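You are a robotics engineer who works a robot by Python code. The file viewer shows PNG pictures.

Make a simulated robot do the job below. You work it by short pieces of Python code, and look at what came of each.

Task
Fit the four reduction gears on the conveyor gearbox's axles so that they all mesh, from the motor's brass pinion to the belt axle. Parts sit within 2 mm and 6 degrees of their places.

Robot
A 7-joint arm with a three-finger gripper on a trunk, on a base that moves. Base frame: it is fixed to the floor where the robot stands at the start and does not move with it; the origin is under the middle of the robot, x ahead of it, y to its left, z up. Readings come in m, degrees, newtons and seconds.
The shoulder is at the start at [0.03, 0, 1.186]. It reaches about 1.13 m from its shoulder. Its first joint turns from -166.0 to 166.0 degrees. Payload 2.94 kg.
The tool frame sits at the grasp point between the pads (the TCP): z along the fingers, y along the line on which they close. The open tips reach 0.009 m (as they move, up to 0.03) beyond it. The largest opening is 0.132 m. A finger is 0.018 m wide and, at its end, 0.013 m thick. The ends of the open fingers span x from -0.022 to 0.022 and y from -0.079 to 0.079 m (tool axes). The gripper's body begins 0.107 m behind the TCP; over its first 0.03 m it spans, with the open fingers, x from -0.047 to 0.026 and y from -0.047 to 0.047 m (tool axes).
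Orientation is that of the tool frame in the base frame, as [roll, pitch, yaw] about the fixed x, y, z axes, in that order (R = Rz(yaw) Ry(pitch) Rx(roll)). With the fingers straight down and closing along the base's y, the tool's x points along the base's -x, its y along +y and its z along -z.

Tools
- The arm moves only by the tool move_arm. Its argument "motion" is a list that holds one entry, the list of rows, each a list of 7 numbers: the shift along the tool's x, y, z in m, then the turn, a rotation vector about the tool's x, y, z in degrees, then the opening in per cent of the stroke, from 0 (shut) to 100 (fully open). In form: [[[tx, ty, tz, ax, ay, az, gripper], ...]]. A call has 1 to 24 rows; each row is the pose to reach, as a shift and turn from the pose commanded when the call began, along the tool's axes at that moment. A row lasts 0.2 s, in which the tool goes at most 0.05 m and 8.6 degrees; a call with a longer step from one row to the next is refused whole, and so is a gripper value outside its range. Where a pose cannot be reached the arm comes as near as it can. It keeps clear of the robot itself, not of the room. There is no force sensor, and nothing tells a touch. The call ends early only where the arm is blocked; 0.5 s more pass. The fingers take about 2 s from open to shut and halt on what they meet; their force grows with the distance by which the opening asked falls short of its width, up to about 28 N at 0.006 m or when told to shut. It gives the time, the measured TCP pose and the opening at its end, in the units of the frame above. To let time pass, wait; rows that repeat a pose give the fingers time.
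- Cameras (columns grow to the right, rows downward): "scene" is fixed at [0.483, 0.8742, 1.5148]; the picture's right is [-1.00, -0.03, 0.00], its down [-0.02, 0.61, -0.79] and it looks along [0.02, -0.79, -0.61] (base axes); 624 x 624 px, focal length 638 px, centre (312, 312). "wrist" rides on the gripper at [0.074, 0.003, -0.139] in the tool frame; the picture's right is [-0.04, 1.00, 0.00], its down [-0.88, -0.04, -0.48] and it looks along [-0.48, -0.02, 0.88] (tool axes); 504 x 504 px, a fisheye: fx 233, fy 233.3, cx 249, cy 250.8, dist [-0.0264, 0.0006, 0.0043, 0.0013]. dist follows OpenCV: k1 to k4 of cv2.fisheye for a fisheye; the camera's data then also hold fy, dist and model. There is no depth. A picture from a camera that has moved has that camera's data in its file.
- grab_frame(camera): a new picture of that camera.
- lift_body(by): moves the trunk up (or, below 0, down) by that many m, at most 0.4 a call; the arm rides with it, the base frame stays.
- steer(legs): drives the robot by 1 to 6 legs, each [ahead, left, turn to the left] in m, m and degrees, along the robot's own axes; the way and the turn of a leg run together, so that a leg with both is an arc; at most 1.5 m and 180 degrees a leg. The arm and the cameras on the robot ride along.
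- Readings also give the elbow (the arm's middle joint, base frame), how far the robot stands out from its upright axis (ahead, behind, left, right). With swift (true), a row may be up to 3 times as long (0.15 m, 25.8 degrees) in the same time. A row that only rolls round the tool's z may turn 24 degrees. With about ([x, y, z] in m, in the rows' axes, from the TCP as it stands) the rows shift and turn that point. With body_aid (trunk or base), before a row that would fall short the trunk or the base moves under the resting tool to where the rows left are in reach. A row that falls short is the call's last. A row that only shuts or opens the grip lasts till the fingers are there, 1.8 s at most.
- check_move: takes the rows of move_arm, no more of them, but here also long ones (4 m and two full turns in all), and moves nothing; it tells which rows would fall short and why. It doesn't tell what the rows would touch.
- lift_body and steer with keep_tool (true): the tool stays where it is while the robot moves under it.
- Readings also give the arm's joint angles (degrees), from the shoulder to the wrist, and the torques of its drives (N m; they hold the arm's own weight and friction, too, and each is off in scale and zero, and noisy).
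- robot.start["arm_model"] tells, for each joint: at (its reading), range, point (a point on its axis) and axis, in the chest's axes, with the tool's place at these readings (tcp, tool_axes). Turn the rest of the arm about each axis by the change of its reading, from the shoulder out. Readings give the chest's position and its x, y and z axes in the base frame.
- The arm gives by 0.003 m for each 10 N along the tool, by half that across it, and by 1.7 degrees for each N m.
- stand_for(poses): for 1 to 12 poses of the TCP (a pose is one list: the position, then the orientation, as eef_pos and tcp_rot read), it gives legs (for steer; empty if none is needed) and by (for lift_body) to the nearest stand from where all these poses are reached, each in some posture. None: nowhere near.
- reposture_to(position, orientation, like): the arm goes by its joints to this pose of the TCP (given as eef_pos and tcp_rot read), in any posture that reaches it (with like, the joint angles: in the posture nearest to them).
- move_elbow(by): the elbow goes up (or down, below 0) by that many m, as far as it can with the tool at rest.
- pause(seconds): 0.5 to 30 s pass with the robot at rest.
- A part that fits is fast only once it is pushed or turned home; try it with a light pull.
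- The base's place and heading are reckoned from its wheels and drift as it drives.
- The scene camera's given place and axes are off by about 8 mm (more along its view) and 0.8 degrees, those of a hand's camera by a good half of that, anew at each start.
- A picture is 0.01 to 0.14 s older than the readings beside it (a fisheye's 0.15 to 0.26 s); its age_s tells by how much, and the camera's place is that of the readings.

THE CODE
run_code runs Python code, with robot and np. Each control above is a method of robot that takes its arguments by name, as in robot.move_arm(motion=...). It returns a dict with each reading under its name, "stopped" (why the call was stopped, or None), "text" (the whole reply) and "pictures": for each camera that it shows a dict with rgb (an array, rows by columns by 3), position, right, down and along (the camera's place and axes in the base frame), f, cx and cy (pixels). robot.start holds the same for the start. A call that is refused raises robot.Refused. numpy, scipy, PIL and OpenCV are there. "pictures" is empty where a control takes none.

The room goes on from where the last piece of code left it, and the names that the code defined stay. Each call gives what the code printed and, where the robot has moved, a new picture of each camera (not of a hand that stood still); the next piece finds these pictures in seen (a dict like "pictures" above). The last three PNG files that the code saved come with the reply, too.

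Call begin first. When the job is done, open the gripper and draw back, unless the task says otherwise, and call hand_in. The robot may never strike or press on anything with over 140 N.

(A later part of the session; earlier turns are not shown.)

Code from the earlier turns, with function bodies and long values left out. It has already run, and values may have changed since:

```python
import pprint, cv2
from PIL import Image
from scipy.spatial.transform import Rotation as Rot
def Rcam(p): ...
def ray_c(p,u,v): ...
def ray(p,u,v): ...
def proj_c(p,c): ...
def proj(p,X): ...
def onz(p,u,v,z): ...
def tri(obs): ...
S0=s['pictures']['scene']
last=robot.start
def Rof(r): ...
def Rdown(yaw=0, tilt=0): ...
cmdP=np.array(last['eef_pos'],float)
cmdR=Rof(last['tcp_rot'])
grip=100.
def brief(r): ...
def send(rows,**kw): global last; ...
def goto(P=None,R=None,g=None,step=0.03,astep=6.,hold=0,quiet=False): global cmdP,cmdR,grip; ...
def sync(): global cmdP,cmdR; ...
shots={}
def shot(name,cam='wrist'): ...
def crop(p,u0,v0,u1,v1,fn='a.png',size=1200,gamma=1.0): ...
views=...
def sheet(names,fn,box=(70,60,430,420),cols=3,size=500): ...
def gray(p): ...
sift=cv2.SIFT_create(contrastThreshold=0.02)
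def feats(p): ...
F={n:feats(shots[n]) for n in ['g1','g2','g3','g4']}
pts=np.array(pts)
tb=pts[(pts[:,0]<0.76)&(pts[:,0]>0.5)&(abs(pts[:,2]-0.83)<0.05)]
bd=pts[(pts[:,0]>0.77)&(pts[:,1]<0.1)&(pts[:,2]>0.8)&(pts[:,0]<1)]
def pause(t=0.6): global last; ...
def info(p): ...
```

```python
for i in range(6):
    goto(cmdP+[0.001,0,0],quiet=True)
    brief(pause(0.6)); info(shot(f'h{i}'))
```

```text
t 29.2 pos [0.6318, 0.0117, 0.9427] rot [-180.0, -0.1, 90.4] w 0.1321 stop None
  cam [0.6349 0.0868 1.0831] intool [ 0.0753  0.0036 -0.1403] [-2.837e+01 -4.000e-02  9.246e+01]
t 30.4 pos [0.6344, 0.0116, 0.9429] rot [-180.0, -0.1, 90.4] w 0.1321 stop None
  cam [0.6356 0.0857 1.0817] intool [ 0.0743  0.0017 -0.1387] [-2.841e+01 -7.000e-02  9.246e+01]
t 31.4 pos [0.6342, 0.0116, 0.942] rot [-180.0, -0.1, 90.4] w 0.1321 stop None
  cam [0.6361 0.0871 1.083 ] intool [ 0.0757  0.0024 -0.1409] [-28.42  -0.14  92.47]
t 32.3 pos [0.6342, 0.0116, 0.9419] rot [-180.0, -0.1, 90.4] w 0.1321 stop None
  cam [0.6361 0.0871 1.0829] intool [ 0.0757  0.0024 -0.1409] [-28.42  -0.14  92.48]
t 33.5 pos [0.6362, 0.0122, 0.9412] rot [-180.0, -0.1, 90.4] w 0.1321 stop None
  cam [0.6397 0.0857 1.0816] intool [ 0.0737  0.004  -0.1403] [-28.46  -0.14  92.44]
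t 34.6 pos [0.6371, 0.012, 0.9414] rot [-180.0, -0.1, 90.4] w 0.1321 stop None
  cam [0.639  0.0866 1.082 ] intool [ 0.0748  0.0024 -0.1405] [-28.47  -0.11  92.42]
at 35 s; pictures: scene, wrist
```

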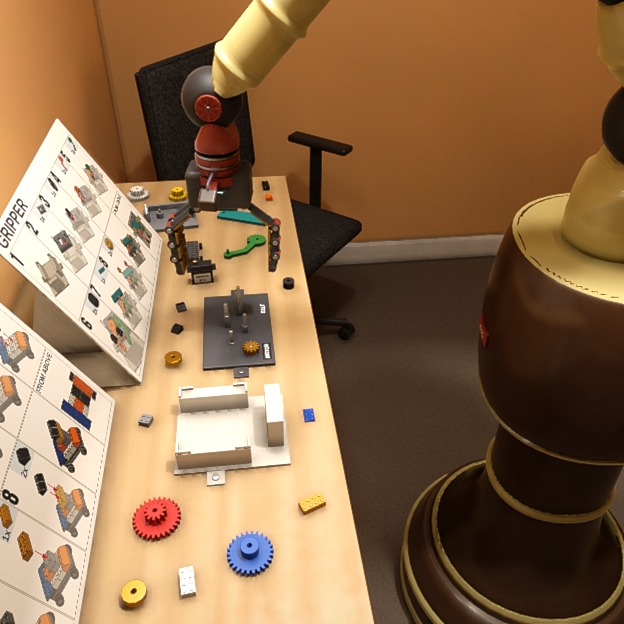

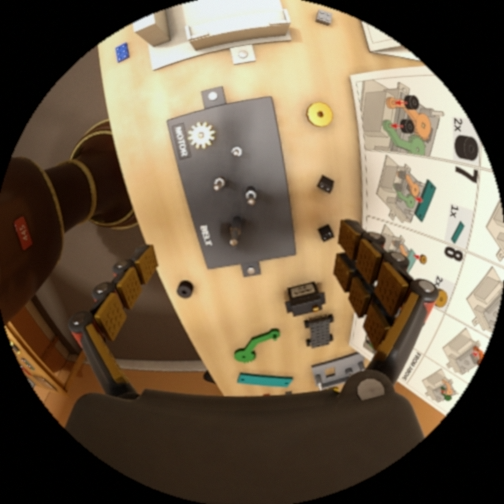

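```python
g0=shots['g0']
def c0(x,y): return (100+x/4-.5,100+y/4-.5)
def cs(x,y): return (100+x/5-.5,160+y/5-.5)
for n,a,b in [('pin',cs(755,933),c0(806,318)),('t1',cs(655,857),c0(742,441)),('t2',cs(722,774),c0(631,392)),('t3',cs(627,722),c0(591,522)),('t4',cs(690,636),c0(455,484)),
  ('c1',cs(659,912),c0(731,420)),('c2',cs(726,833),c0(630,372)),('c3',cs(634,780),c0(593,488)),('c4',cs(695,695),c0(466,452))]:
    print(n,tri([(S0,*a),(g0,*b)]))
goto([0.63,0.03,0.96],Rdown(0))
views=[((0.61,0.03,0.945),0,-30),((0.61,0.0,0.945),25,-30),((0.61,0.06,0.945),-25,-30),((0.63,0.03,0.945),0,25),((0.63,0.06,0.945),0,25),((0.63,0.0,0.945),0,25)]
for i,(P,y,t) in enumerate(views):
    goto(P,Rdown(y,t),quiet=True); brief(pause())
    p=shot(f'k{i}')
goto([0.63,0.03,0.96],Rdown(0))
sheet([f'k{i}' for i in range(6)],'a.png')
```

```text
pin (array([0.60047659, 0.0927454 , 0.84390673]), [array([1.3, 0.2]), array([-0. ,  1.8])])
t1 (array([0.63446466, 0.0717272 , 0.85732395]), [array([1.4, 0.4]), array([-0.1,  2. ])])
t2 (array([0.61571193, 0.03979813, 0.86749238]), [array([1.2, 0.3]), array([-0. ,  1.8])])
t3 (array([0.64845537, 0.02745144, 0.87898691]), [array([0.9, 0.4]), array([-0.1,  1.5])])
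t4 (array([ 0.63087738, -0.00654059,  0.89056739]), [array([0.8, 0.3]), array([-0.1,  1.3])])
c1 (array([0.63511685, 0.07161402, 0.83389606]), [array([1.3, 0.3]), array([-0.1,  1.7])])
c2 (array([0.61607842, 0.04028522, 0.84288129]), [array([1.1, 0.2]), array([-0. ,  1.5])])
c3 (array([0.64793967, 0.0278843 , 0.85493659]), [array([1. , 0.3]), array([-0.1,  1.5])])
c4 (array([ 0.63090751, -0.00700316,  0.8654511 ]), [array([0.8, 0.3]), array([-0.1,  1.3])])
t 38.0 pos [0.6297, 0.0309, 0.9625] rot [-179.9, -0.1, -179.7] w 0.1321 stop None
t 40.8 pos [0.6098, 0.0302, 0.948] rot [180.0, 29.9, 180.0] w 0.1321 stop None
t 43.1 pos [0.6095, 0.0002, 0.9476] rot [-180.0, 30.0, -155.0] w 0.1321 stop None
t 46.7 pos [0.6108, 0.0624, 0.9463] rot [-179.9, 30.0, 155.3] w 0.1321 stop None
t 50.0 pos [0.6297, 0.0304, 0.9479] rot [179.8, -25.0, -179.8] w 0.1321 stop None
t 51.5 pos [0.6297, 0.0606, 0.9476] rot [179.8, -25.0, -179.8] w 0.1321 stop None
t 52.9 pos [0.6282, -0.0005, 0.9471] rot [179.8, -25.0, -179.8] w 0.1321 stop None
t 54.4 pos [0.6302, 0.0308, 0.9616] rot [179.9, 0.1, -179.9] w 0.1321 stop None
at 54 s; pictures: scene, wrist, a.png
```

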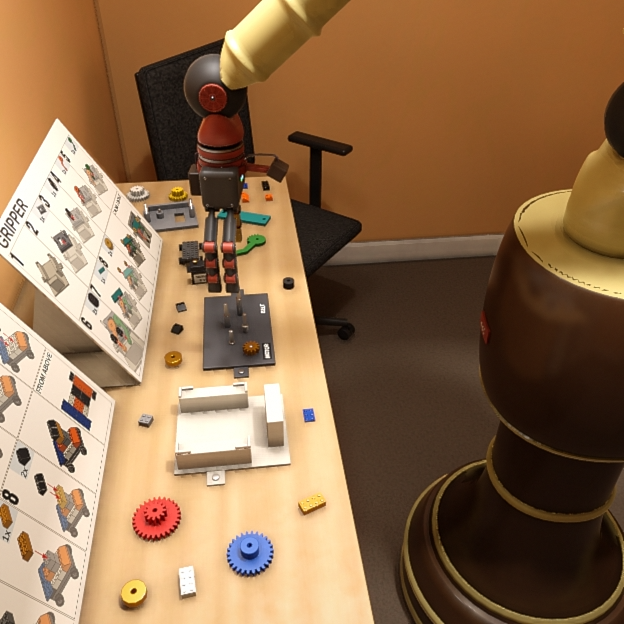

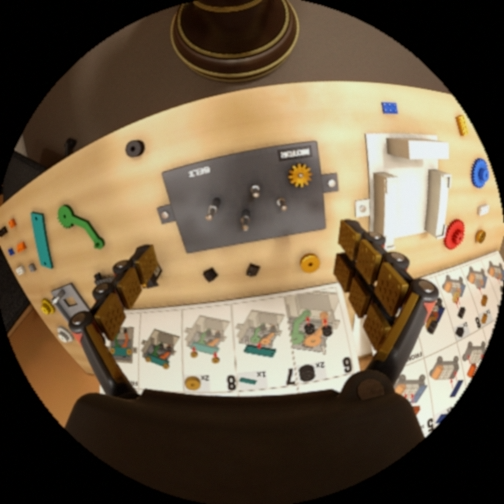

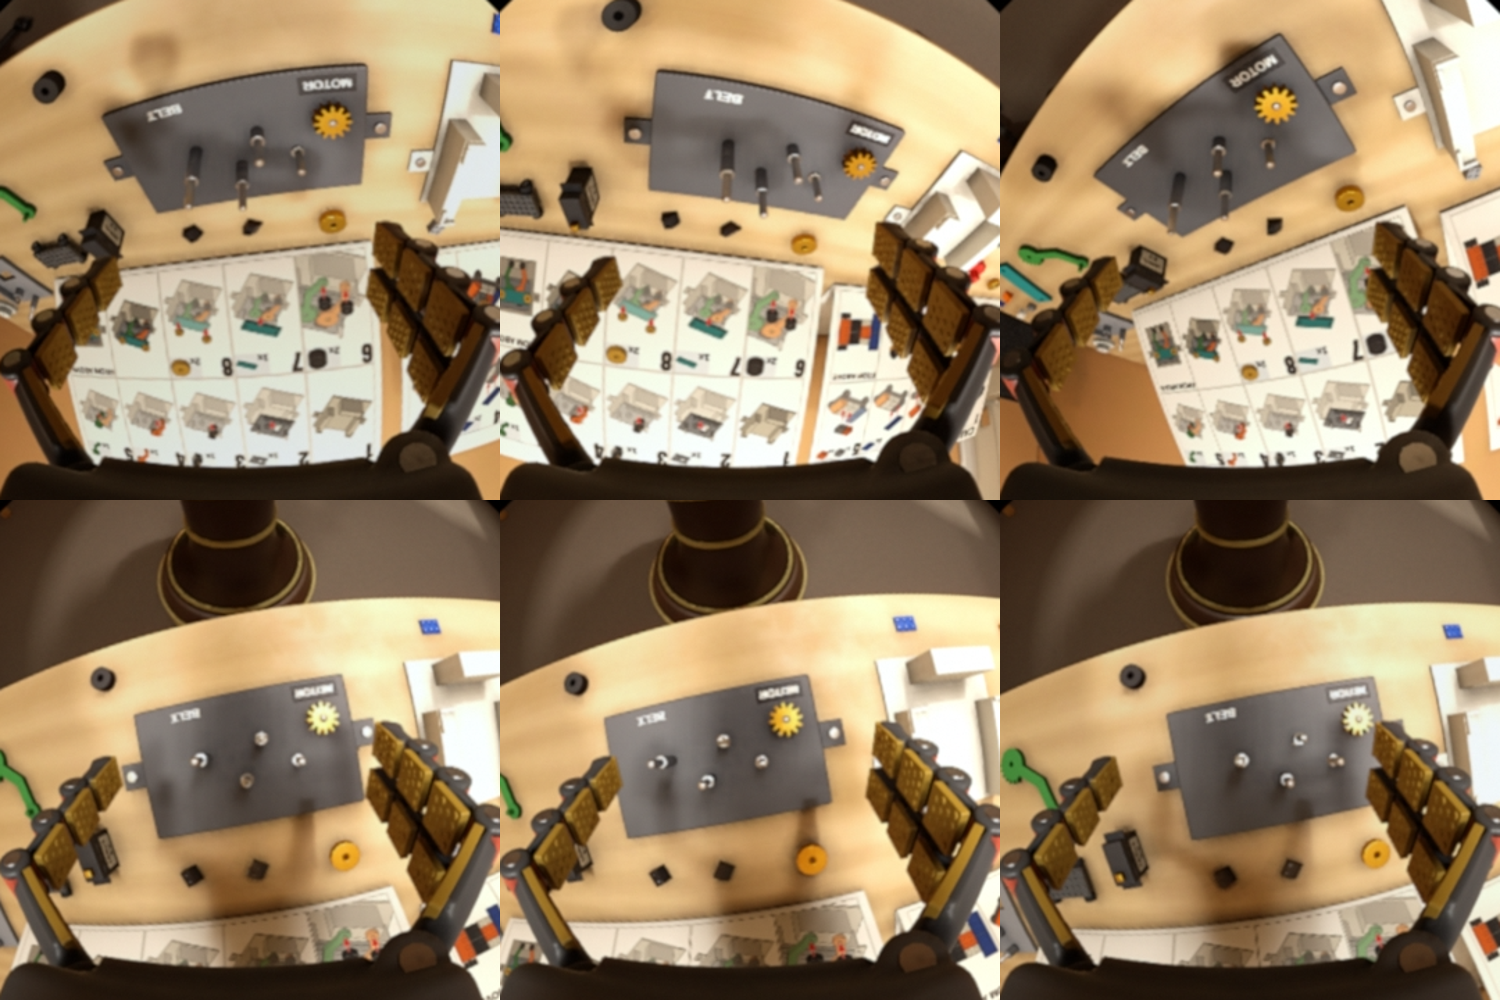

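```python
goto([0.62,0.42,0.97],Rdown(0))
views=[((0.686,0.405,0.90),0,0),((0.66,0.41,0.89),0,20),((0.63,0.43,0.90),0,-25),((0.565,0.448,0.89),0,20),((0.565,0.448,0.90),0,0),((0.52,0.448,0.90),0,-25)]
for i,(P,y,t) in enumerate(views):
    goto(P,Rdown(y,t),quiet=True); brief(pause())
    p=shot(f'r{i}')
goto([0.6,0.43,0.97],Rdown(0))
sheet([f'r{i}' for i in range(6)],'a.png',box=(130,80,370,320))
```

```text
t 57.9 pos [0.621, 0.4233, 0.9708] rot [179.9, 0.1, -179.9] w 0.1321 stop None
t 59.9 pos [0.6845, 0.406, 0.9002] rot [179.9, 0.1, -179.9] w 0.1321 stop None
t 61.7 pos [0.6576, 0.4131, 0.8932] rot [-179.9, -20.2, -180.0] w 0.1321 stop None
t 65.1 pos [0.6286, 0.4309, 0.9034] rot [179.7, 25.1, 180.0] w 0.1321 stop None
t 68.5 pos [0.5657, 0.4474, 0.8931] rot [180.0, -20.0, -179.6] w 0.1321 stop None
t 70.4 pos [0.5644, 0.4488, 0.9029] rot [179.7, -0.2, -179.8] w 0.1321 stop None
t 73.2 pos [0.5198, 0.449, 0.9043] rot [-179.7, 24.9, -179.6] w 0.1321 stop None
t 75.3 pos [0.6032, 0.4323, 0.9721] rot [180.0, 0.0, -179.7] w 0.1321 stop None
at 75 s; pictures: scene, wrist, a.png
```

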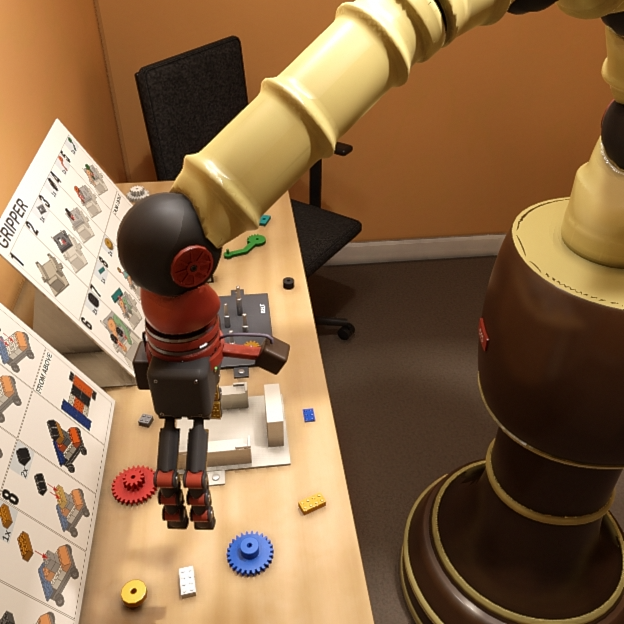

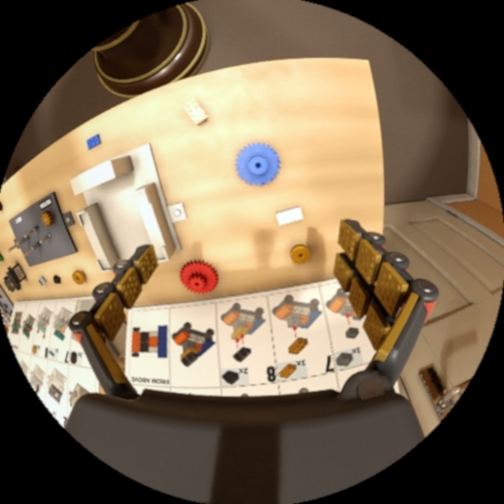

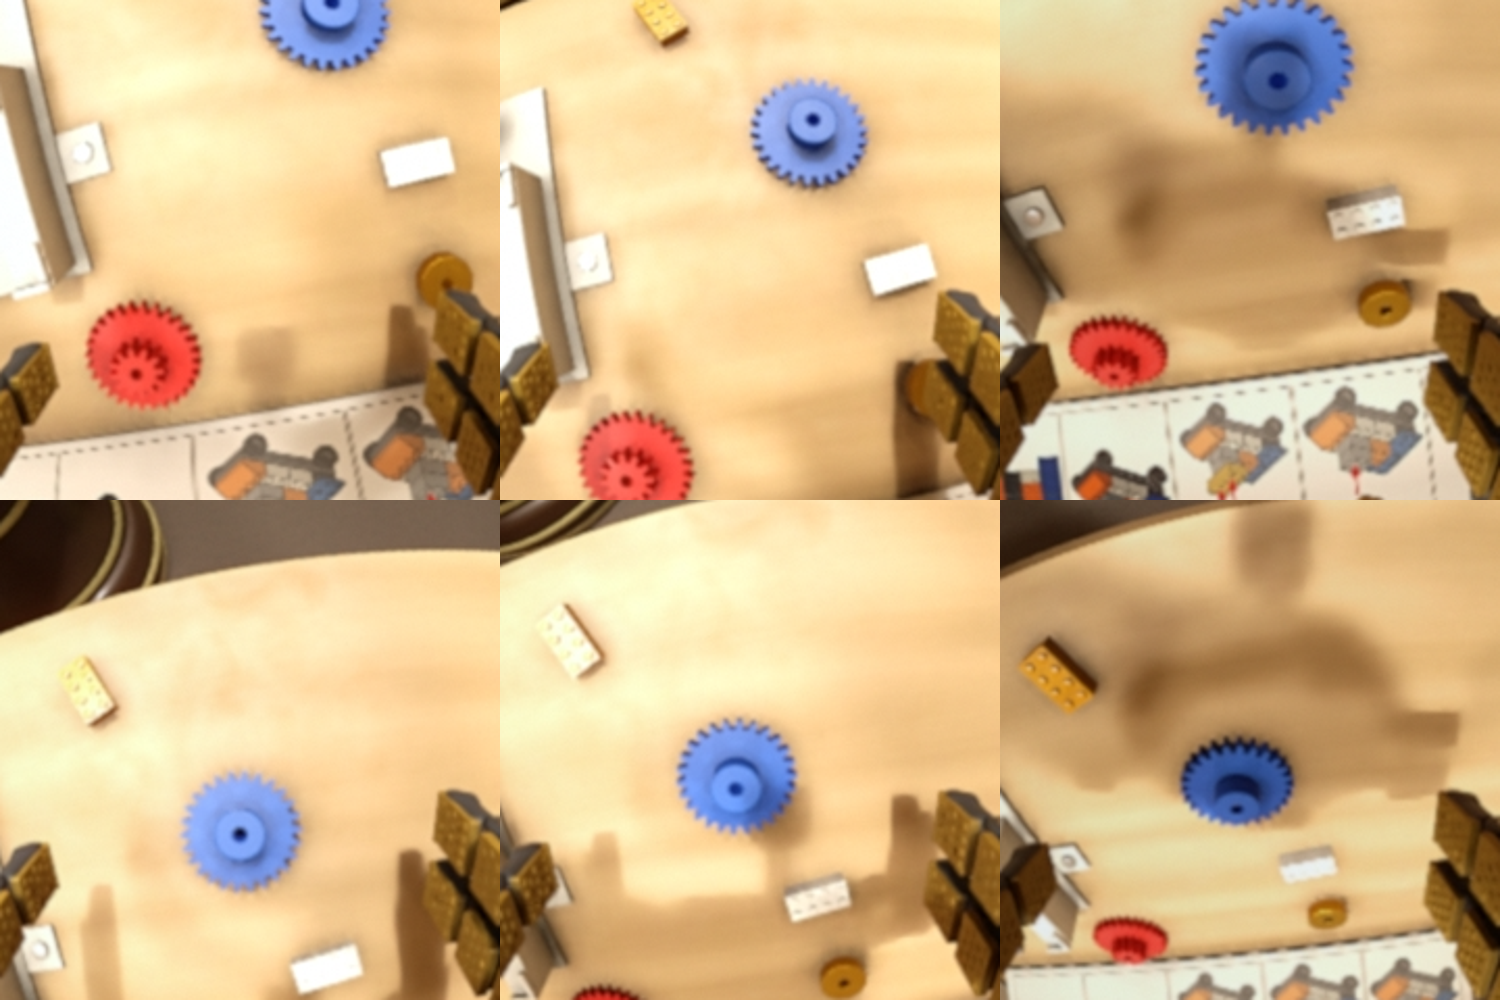

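```python
goto([0.55,0.3,1.05],Rdown(0))
goto([0.50,-0.3,1.08],Rdown(0))
p=shot('s1','scene')
d=np.abs(p['rgb'].astype(int)-S0['rgb'].astype(int)).max(2)
Image.fromarray(np.hstack([S0['rgb'][160:,:380],p['rgb'][160:,:380],np.dstack([np.clip(d*3,0,255).astype(np.uint8)]*3)[160:,:380]])).resize((1710,696)).save('a.png')
print(onz(S0,154.5,510,0.845),onz(p,132.5,477,0.845))
```

```text
t 77.8 pos [0.5499, 0.2986, 1.0531] rot [180.0, 0.0, -179.7] w 0.1321 stop None
t 83.2 pos [0.5025, -0.3007, 1.0823] rot [179.9, 0.0, -179.7] w 0.1321 stop None
[0.68877012 0.40542818 0.845     ] [0.7282259  0.35658205 0.845     ]
at 83 s; pictures: scene, wrist, a.png
```

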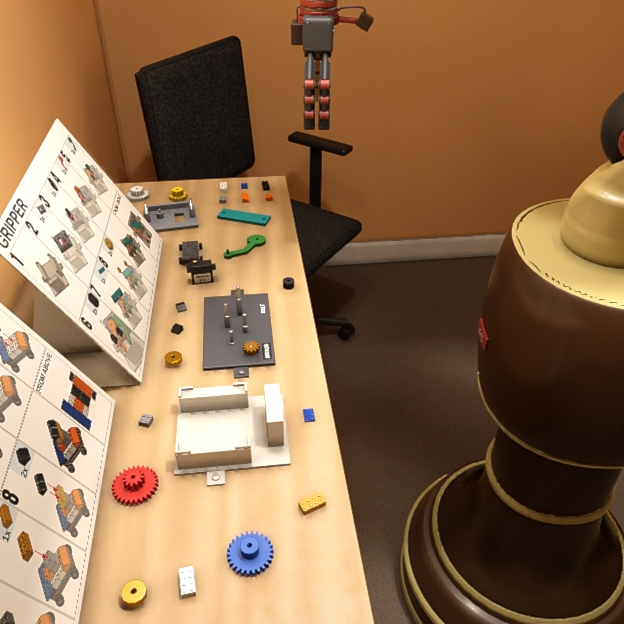

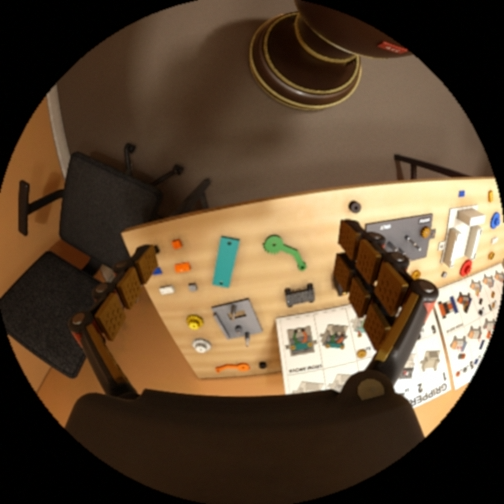

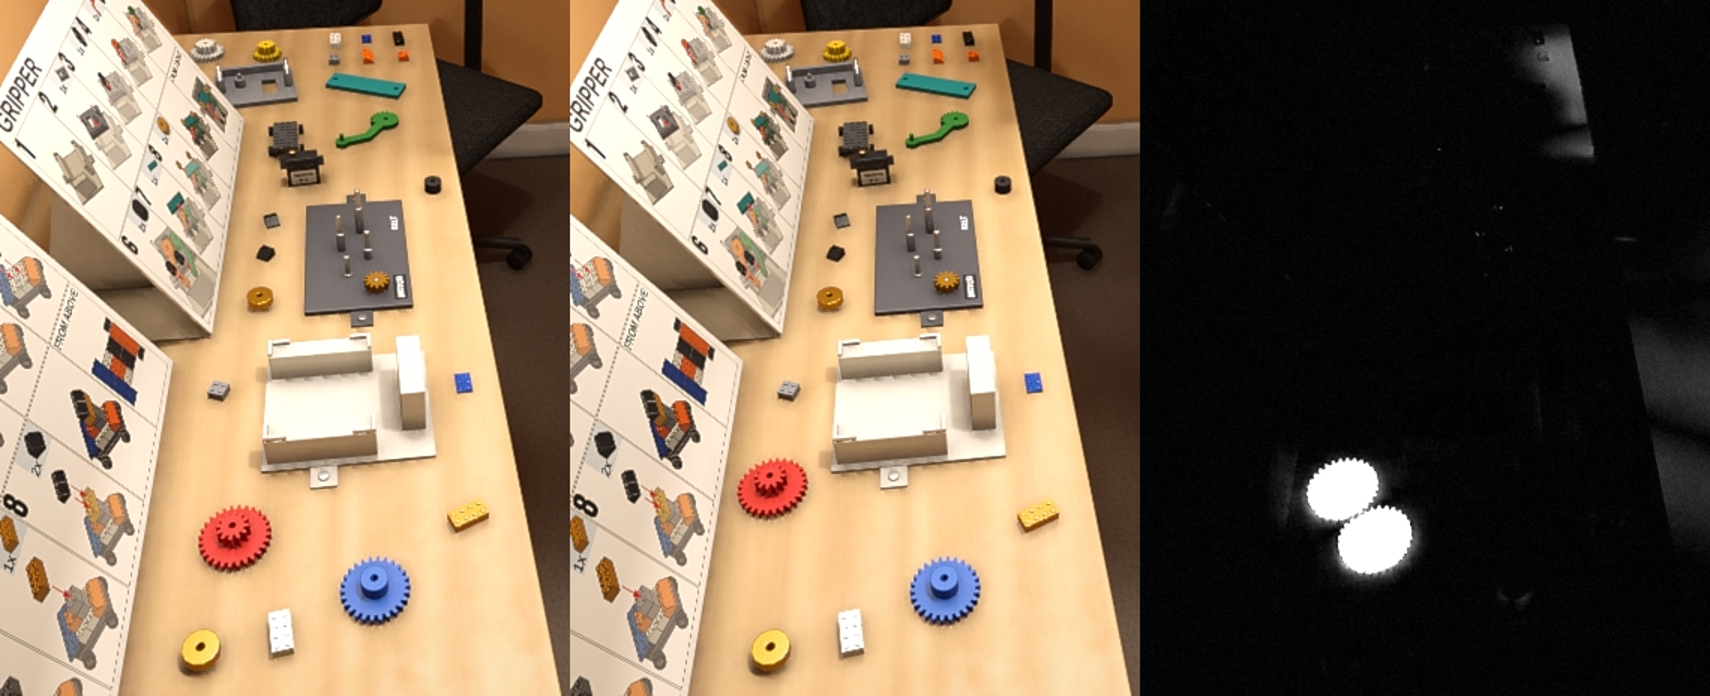

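```python
print(robot.stand_for(poses=[[0.915,-0.441,0.85,180,0,180],[0.915,-0.441,0.95,180,0,180],[0.728,0.357,0.85,180,0,180],[0.565,0.448,0.85,180,0,180],[0.63,0.03,0.86,180,0,180]])['text'])
w=shot('w1')
crop(w,0,0,504,504,size=1400,gamma=0.6)
for u,v in [(346,334),(330,325)]: print(onz(S0,u,v,0.0))
for u,v in [(180,170),(130,150),(207,180),(396,156)]: print(onz(w,u,v,0.02))
for u,v in [(285,176),(373,622)]: print(onz(S0,u,v,0.825))
for u,v in [(122,231),(200,378),(277,375),(277,315)]: print(onz(w,u,v,0.825))
```

```text
legs: [[0.3, -0.075, 0.0]]
by: 0.0
[ 0.40350782 -0.96992004  0.        ]
[ 0.46348062 -1.0222628   0.        ]
[ 0.57920905 -0.66476764  0.02      ]
[ 0.42288537 -0.94906349  0.02      ]
[ 0.64755978 -0.52329315  0.02      ]
[0.48392965 0.56136375 0.02      ]
[ 0.58700893 -0.57482453  0.825     ]
[0.42556009 0.5271235  0.825     ]
[ 0.58517249 -0.56577773  0.825     ]
[ 1.11980344 -0.48679302  0.825     ]
[ 1.10036383 -0.23119213  0.825     ]
[ 0.81765907 -0.2442156   0.825     ]
at 83 s; pictures: scene, wrist, a.png
```

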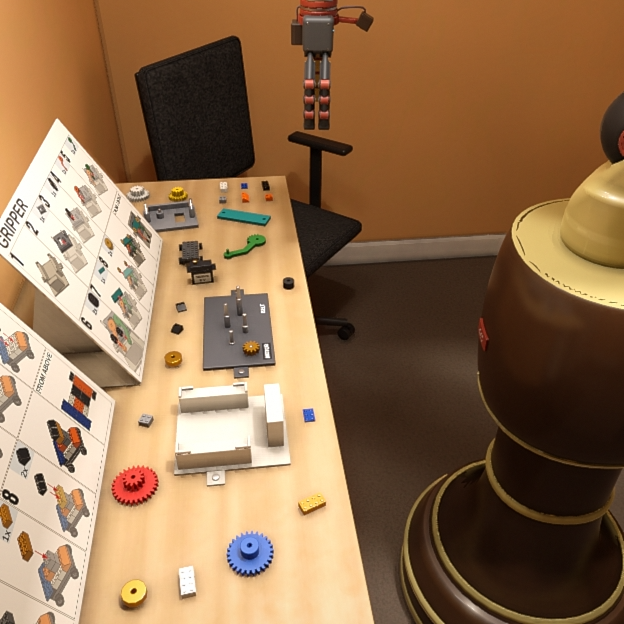

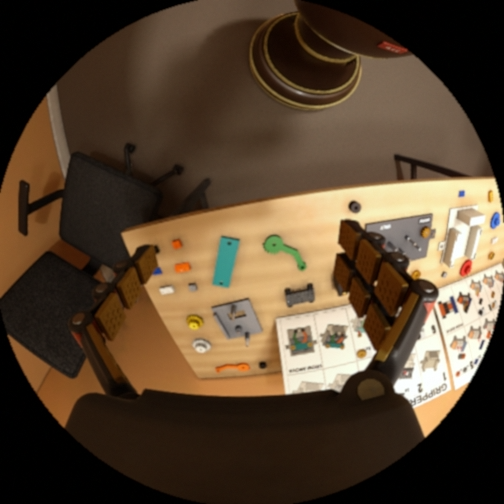

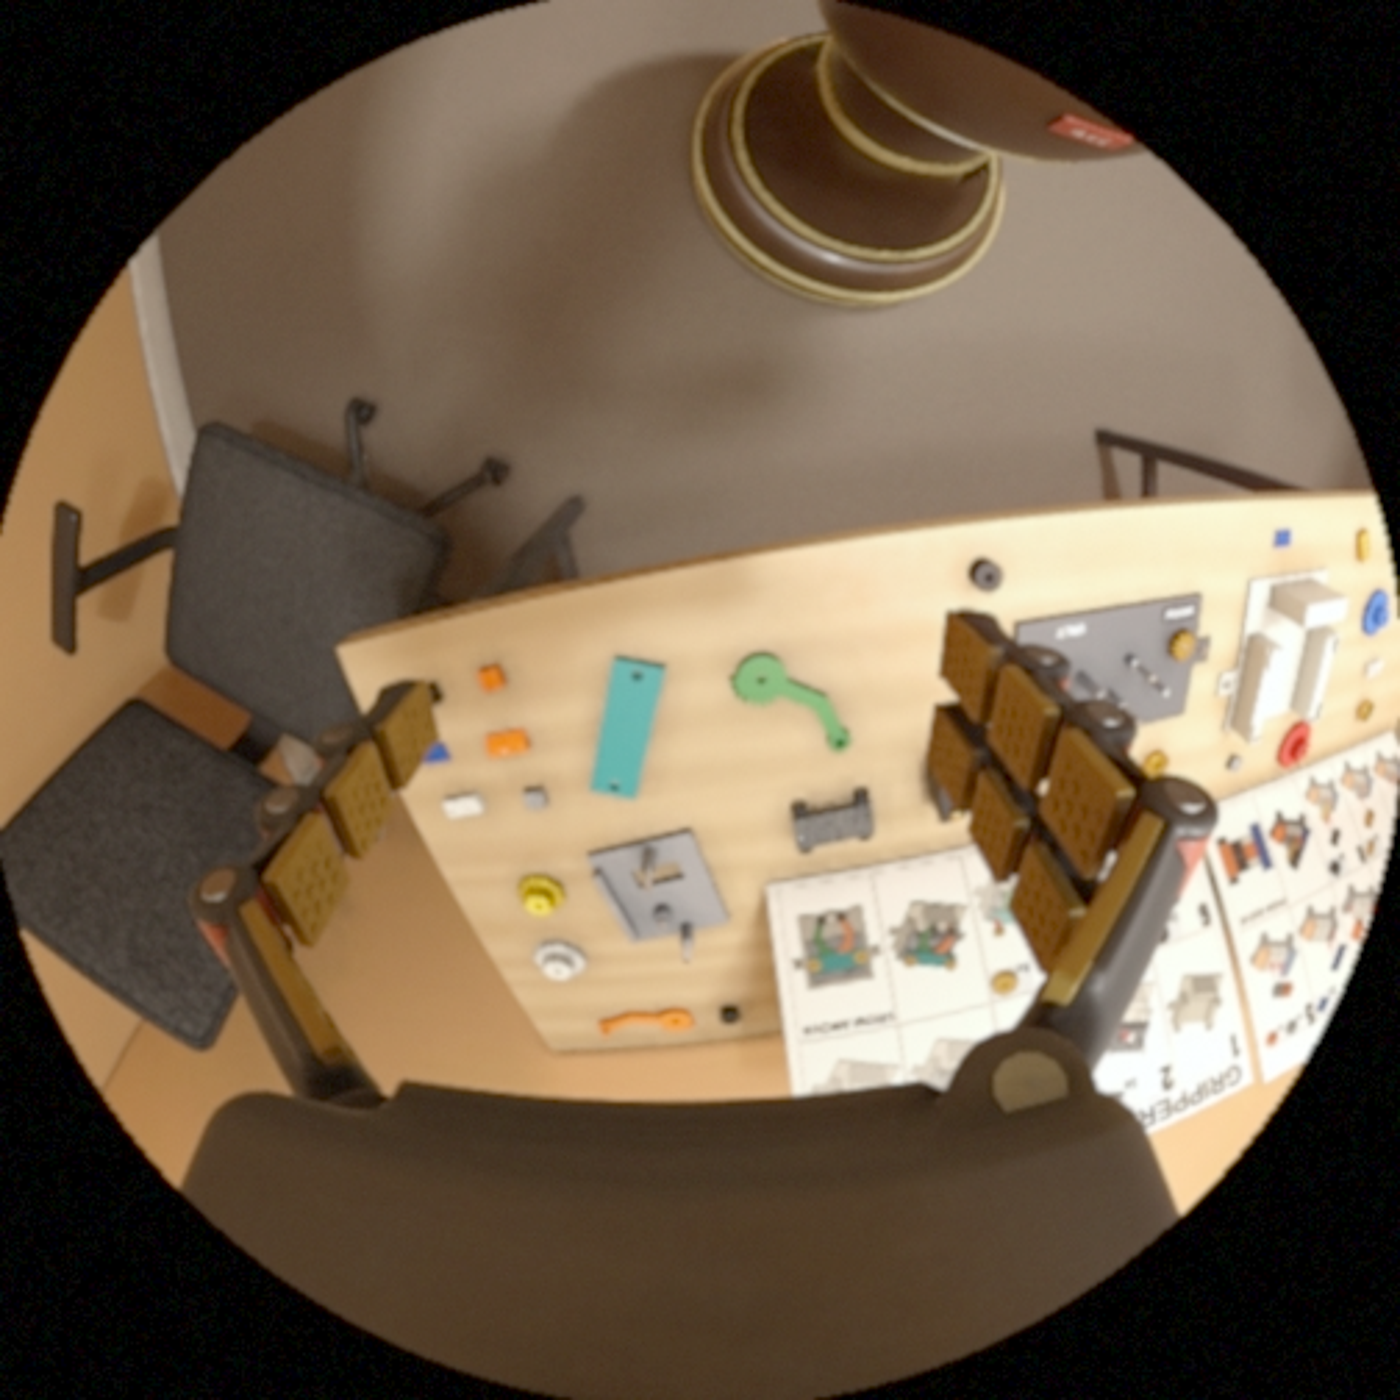

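```python
last=robot.steer(legs=[[0.20,-0.14,0]]); print(last['text']); pause(); sync()
def chk(P,R):
    rv=Rot.from_matrix(cmdR.T@R).as_rotvec(degrees=True)
    return robot.check_move(motion=[[[*map(float,cmdR.T@(np.array(P)-cmdP)),*map(float,rv),grip]]])['text']
for P in [(0.915,-0.441,0.85),(0.915,-0.441,0.97),(0.728,0.357,0.85),(0.565,0.448,0.85),(0.63,0.03,0.86)]:
    print(P,chk(P,Rdown(0)))
```

```text
time: 85.5
eef_pos: [0.6948, -0.4381, 1.0829]
tcp_rot: [180.0, 0.1, -179.7]
gripper_width: 0.1321
joint angles: [32.7, 1.5, 39.1, 82.1, 0.2, 57.1, -33.1]
joint torques: [0.38, -25.19, -22.76, -11.12, 0.04, 0.28, 0.03]
elbow: [0.382, -0.24, 1.5436]
trunk travel left (down, up): [-0.239, 0.301]
robot x, y, heading: [0.1949, -0.1384, 0.1]
stands out: [0.563, 0.299, 0.271, 0.388]
chest position: [0.1987, -0.1387, 1.1745]
chest axes: [[1.0, -0.0005, -0.0031], [0.0005, 1.0, 0.0006], [0.0031, -0.0006, 1.0]]
(0.915, -0.441, 0.85) every row is in reach
(0.915, -0.441, 0.97) every row is in reach
(0.728, 0.357, 0.85) every row is in reach
(0.565, 0.448, 0.85) every row is in reach
(0.63, 0.03, 0.86) every row is in reach
at 86 s; pictures: scene, wrist
```

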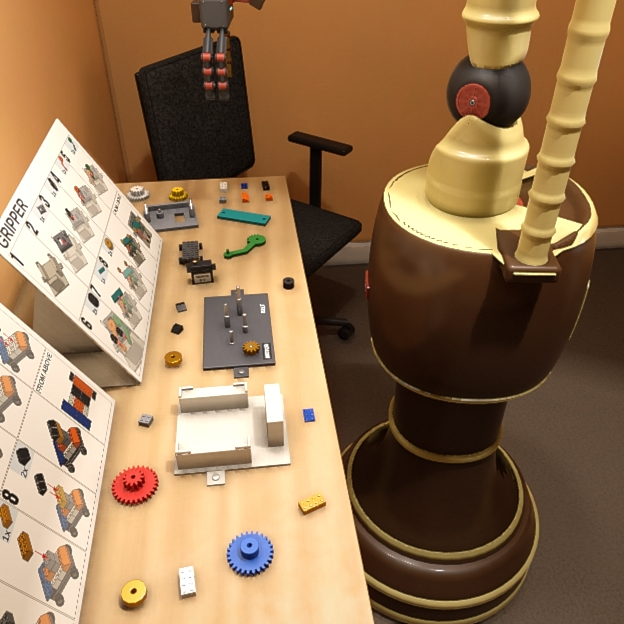

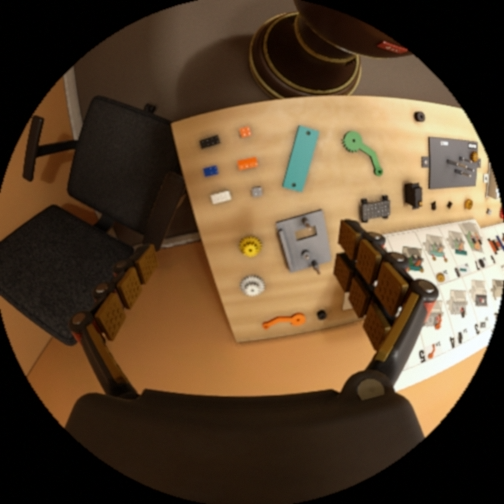

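```python
goto([0.83,-0.45,0.98],Rdown(0))
views=[((0.87,-0.445,0.91),0,0),((0.915,-0.445,0.91),0,0),((0.83,-0.445,0.91),0,20),((0.83,-0.445,0.91),0,-25),((0.87,-0.48,0.91),0,0),((0.87,-0.42,0.92),0,0)]
for i,(P,y,t) in enumerate(views):
    goto(P,Rdown(y,t),quiet=True); brief(pause())
    p=shot(f'y{i}')
goto([0.80,-0.44,0.98],Rdown(0))
sheet([f'y{i}' for i in range(6)],'a.png',box=(130,80,370,320))
```

```text
t 88.5 pos [0.8301, -0.4513, 0.9792] rot [179.9, 0.0, -179.7] w 0.1321 stop None
t 90.4 pos [0.8693, -0.447, 0.91] rot [179.9, 0.0, -179.7] w 0.1321 stop None
t 92.0 pos [0.9155, -0.4458, 0.9107] rot [179.9, 0.0, -179.7] w 0.1321 stop None
t 94.5 pos [0.8302, -0.4449, 0.9101] rot [179.9, -20.0, 180.0] w 0.1321 stop None
t 97.2 pos [0.8295, -0.4444, 0.9104] rot [179.6, 25.2, 179.5] w 0.1321 stop None
t 99.4 pos [0.8684, -0.4798, 0.9107] rot [-179.8, 0.0, 179.9] w 0.1321 stop None
t 101.0 pos [0.869, -0.4198, 0.9204] rot [-179.8, 0.0, 179.9] w 0.1321 stop None
t 103.0 pos [0.7964, -0.4382, 0.9808] rot [-179.8, 0.0, 179.9] w 0.1321 stop None
at 103 s; pictures: scene, wrist, a.png
```

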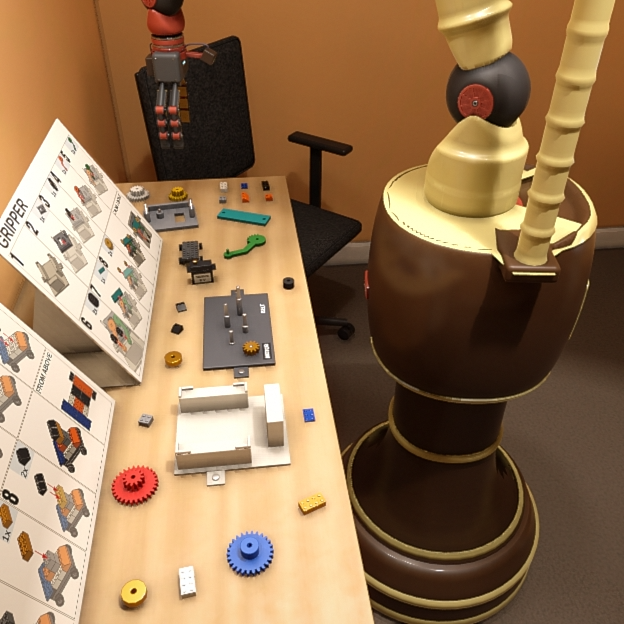

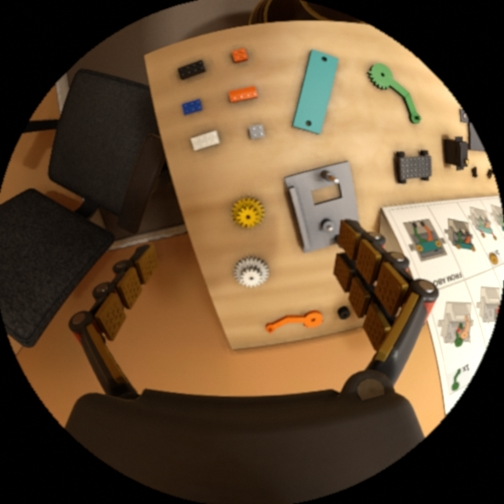

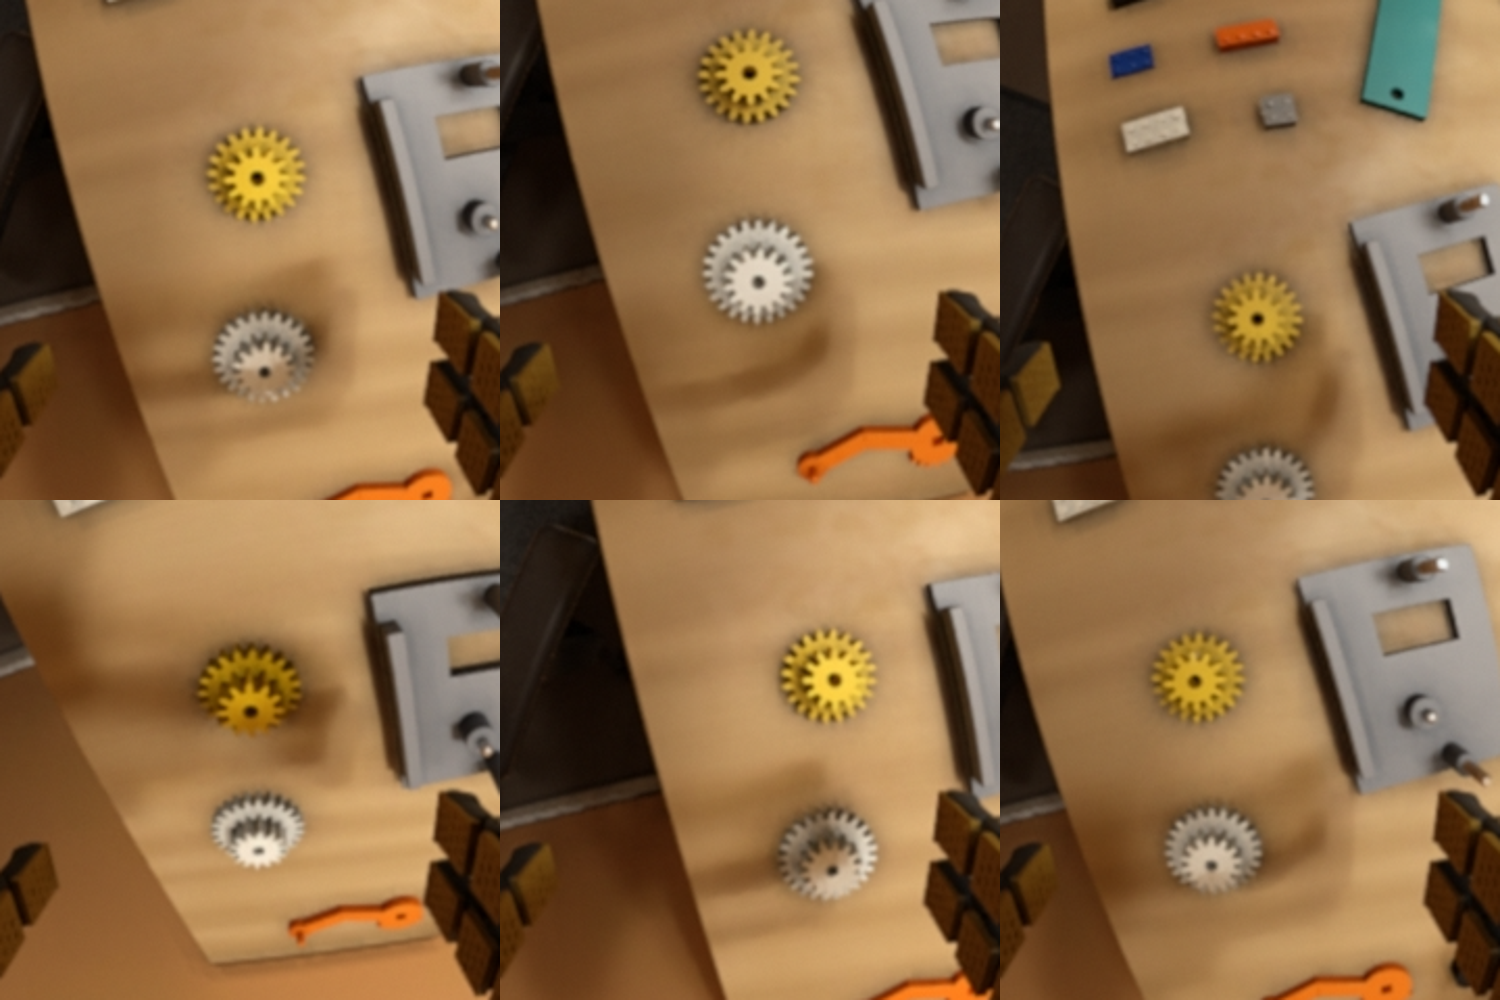

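```python
from scipy.ndimage import map_coordinates, gaussian_filter
def samp(p,X,order=3):
    uv=proj(p,X); 
    mx=uv[...,0].astype(np.float32);my=uv[...,1].astype(np.float32)
    sh=mx.shape
    if mx.ndim!=2: mx=mx.reshape(sh[0],-1);my=my.reshape(sh[0],-1)
    return cv2.remap(p['rgb'].astype(np.float32),mx,my,cv2.INTER_CUBIC if order==3 else cv2.INTER_LINEAR).reshape(*sh,3)
def ortho(p,c,z,half=0.04,n=500):
    # picture: right=+y, down=+x
    a=(np.arange(n)+.5)/n*2*half-half
    X=np.zeros((n,n,3));X[...,0]=c[0]+a[:,None];X[...,1]=c[1]+a[None,:];X[...,2]=z
    return np.clip(samp(p,X),0,255).astype(np.uint8)
def sh(i,x,y): return (130+(x-500*(i%3))*.48-.5,80+(y-500*(i//3))*.48-.5)
Y=tri([(shots[f'y{i}'],*sh(i,*uv)) for i,uv in enumerate([(257,178),(749,73),(1257,318),(251,712),(834,680),(1195,681)])]);print(Y)
Wh=tri([(shots[f'y{i}'],*sh(i,*uv)) for i,uv in [(0,(264,372)),(1,(758,282)),(3,(259,851)),(4,(832,870)),(5,(1211,865))]]);print(Wh)
B=tri([(shots[f'r{i}'],*sh(i,*uv)) for i,uv in [(1,(813,120)),(2,(1278,81)),(3,(240,834)),(4,(735,789)),(5,(1236,809))]]);print(B)
Rd=tri([(shots[f'r{i}'],*sh(i,*uv)) for i,uv in [(0,(136,374)),(1,(626,481)),(2,(1114,377))]]);print(Rd)
ims=[]
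for nm,c in [('y0',Y[0]),('y1',Wh[0]),('r3',B[0]),('r1',Rd[0])]:
    ims.append(np.vstack([ortho(shots[nm],c,c[2],0.035,420),ortho(shots[nm],c,c[2]-0.014,0.035,420)]))
Image.fromarray(np.hstack(ims)).save('a.png')
def polar(p,c,z,r,n=720):
    th=np.arange(n)*2*np.pi/n
    r=np.atleast_1d(r)
    X=np.stack([c[0]+r[:,None]*np.cos(th),c[1]+r[:,None]*np.sin(th),np.full((len(r),n),z)],-1)
    return samp(p,X)
rr=np.arange(0.008,0.034,0.001)
for nm,c in [('y0',Y[0]),('y1',Wh[0]),('r3',B[0]),('r1',Rd[0]),('k4',(0.6005,0.0927,0.8439))]:
  for dz in (0,0.014):
    I=polar(shots[nm],c,c[2]-dz,rr); A=np.linalg.norm(np.abs(np.fft.rfft(I,axis=1)),axis=2)/360
    print(nm,dz,[(round(r*1000),int(8+A[i,8:45].argmax()),int(A[i,8:45].max())) for i,r in enumerate(rr) if A[i,8:45].max()>12])
```

```text
(array([ 0.82183592, -0.44129649,  0.84397929]), [array([-0.1,  0.5]), array([1. , 0.1]), array([-0.2, -0.6]), array([-0.6,  0.1]), array([-0.2,  1.1]), array([ 0.2, -1.1])])
(array([ 0.91373422, -0.44082756,  0.84593391]), [array([ 0. , -0.2]), array([ 1., -0.]), array([-0.5,  0.1]), array([-0.3,  1.2]), array([-0., -1.])])
(array([0.56252983, 0.44468599, 0.84440853]), [array([-0.5, -1.1]), array([0.2, 2.7]), array([-0.4,  0.2]), array([-0., -0.]), array([ 0.8, -1.4])])
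(array([0.72107122, 0.35286305, 0.84677623]), [array([0.2, 1. ]), array([-1.4, -0.9]), array([ 1. , -0.3])])
y0 0 [(9, 12, 14), (10, 12, 44), (11, 12, 66), (12, 12, 66), (13, 12, 47), (14, 12, 22), (16, 18, 19), (17, 19, 29), (18, 19, 31), (19, 21, 32), (20, 21, 31), (21, 21, 22)]
y0 0.014 [(9, 10, 16), (10, 11, 29), (11, 11, 43), (12, 11, 46), (13, 13, 38), (14, 13, 33), (15, 13, 21), (18, 20, 33), (19, 20, 55), (20, 20, 59), (21, 20, 46), (22, 20, 25)]
y1 0 [(11, 14, 17), (12, 14, 40), (13, 14, 59), (14, 14, 63), (15, 14, 51), (16, 14, 28), (17, 18, 12), (18, 20, 18), (19, 20, 21), (20, 21, 22), (21, 21, 21), (22, 23, 16), (23, 25, 18), (24, 27, 21), (25, 27, 27), (26, 27, 27), (27, 28, 20)]
y1 0.014 [(8, 9, 17), (9, 9, 30), (10, 9, 35), (11, 10, 36), (12, 10, 33), (13, 13, 29), (14, 13, 30), (15, 13, 23), (16, 15, 20), (17, 15, 17), (18, 18, 16), (19, 18, 16), (20, 18, 12), (21, 23, 15), (22, 24, 32), (23, 24, 47), (24, 24, 52), (25, 24, 43), (26, 24, 26)]
r3 0 [(23, 26, 15), (24, 26, 18), (25, 26, 16), (26, 27, 12)]
r3 0.014 [(24, 26, 14), (25, 26, 21), (26, 26, 23), (27, 26, 21), (28, 26, 14)]
r1 0 [(9, 10, 18), (10, 11, 21), (11, 11, 23), (12, 13, 21), (13, 13, 24), (14, 13, 19), (31, 33, 13), (32, 33, 13)]
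r1 0.014 [(10, 9, 12), (11, 11, 13), (12, 8, 12), (25, 26, 17), (26, 26, 22), (27, 26, 23), (28, 28, 19), (29, 28, 15), (30, 29, 14)]
k4 0 [(9, 12, 12), (10, 12, 28), (11, 12, 45), (12, 12, 55), (13, 12, 50), (14, 12, 33), (15, 12, 14), (23, 10, 14), (24, 8, 18), (25, 8, 22), (26, 8, 21), (27, 8, 21), (28, 8, 20), (29, 8, 15), (30, 11, 13)]
k4 0.014 [(9, 10, 19), (10, 10, 29), (11, 10, 34), (12, 11, 32), (13, 11, 28), (14, 13, 29), (15, 13, 26), (16, 14, 19), (25, 10, 12), (26, 8, 17), (27, 8, 23), (28, 8, 25), (29, 8, 25), (30, 8, 23), (31, 8, 18), (32, 14, 12)]
at 103 s; pictures: a.png
```

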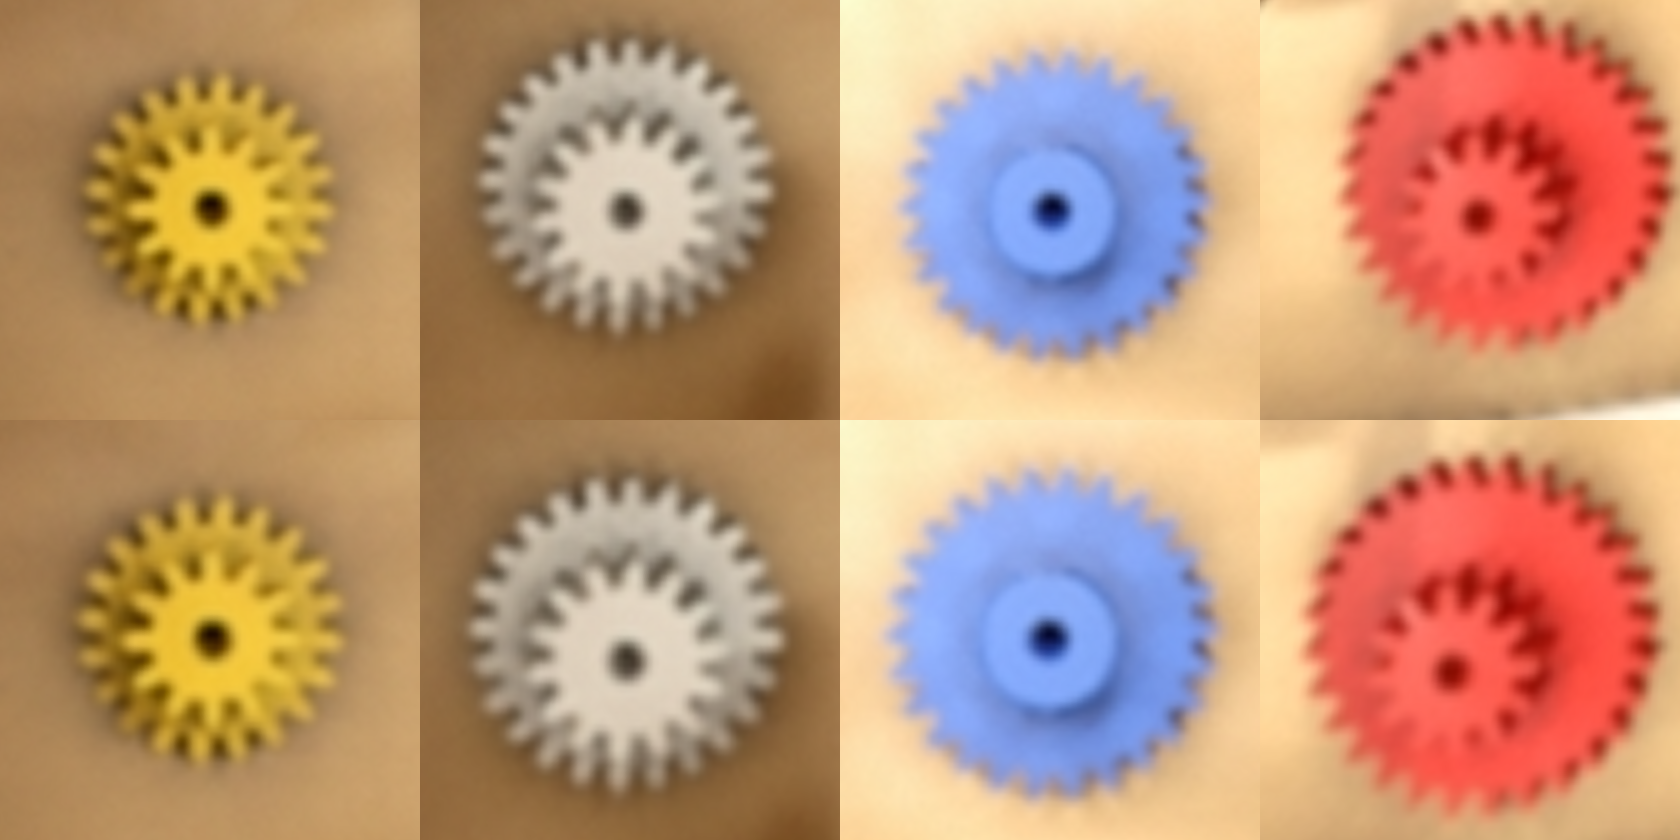

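```python
from scipy.optimize import least_squares
# board plane
b=bd[(bd[:,1]>-0.13)&(bd[:,2]>0.83)]
w_=np.ones(len(b),bool)
for _ in range(4):
    c=b[w_].mean(0);U,S,Vt=np.linalg.svd(b[w_]-c);n=Vt[2];w_=abs((b-c)@n)<0.002
if n[2]<0:n=-n
bc,bn=c,n
be1=np.cross([0,0,1],bn);be1/=np.linalg.norm(be1);be2=np.cross(bn,be1)
print(bc,bn,be1,be2,w_.mean())
def G(p):
    if 'g' not in p: p['g']=p['rgb'].astype(np.float32)@np.array([.3,.5,.2],np.float32)
    return p['g']
def planeimg(p,c,e1,e2,h1,h2,res):
    a=np.arange(-h1,h1+1)*res;b=np.arange(-h2,h2+1)*res
    X=np.asarray(c)+a[None,:,None]*e1+b[:,None,None]*e2
    uv=proj(p,X).astype(np.float32)
    return cv2.remap(G(p),uv[...,0],uv[...,1],cv2.INTER_CUBIC)
ex,ey=np.array([1.,0,0]),np.array([0,1.,0])
imb=planeimg(shots['k0'],bc,be1,be2,400,300,0.0005)
imt=planeimg(shots['k3'],(0.63,0.03,0.831),ey,ex,500,300,0.0005)
Image.fromarray(np.clip(imb,0,255).astype(np.uint8)).save('a.png');Image.fromarray(np.clip(imt,0,255).astype(np.uint8)).save('b.png')
Image.fromarray(np.clip(planeimg(shots['g1'],(0.63,0.03,0.831),ey,ex,500,300,0.0005),0,255).astype(np.uint8)).save('c.png')
```

```text
[ 0.81903217 -0.00547123  0.89429641] [-0.86362454 -0.11716065  0.49033258] [ 0.13443017 -0.99092307  0.        ] [0.48588187 0.06591549 0.8715354 ] 0.8840579710144928
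at 103 s; pictures: a.png, b.png, c.png
```

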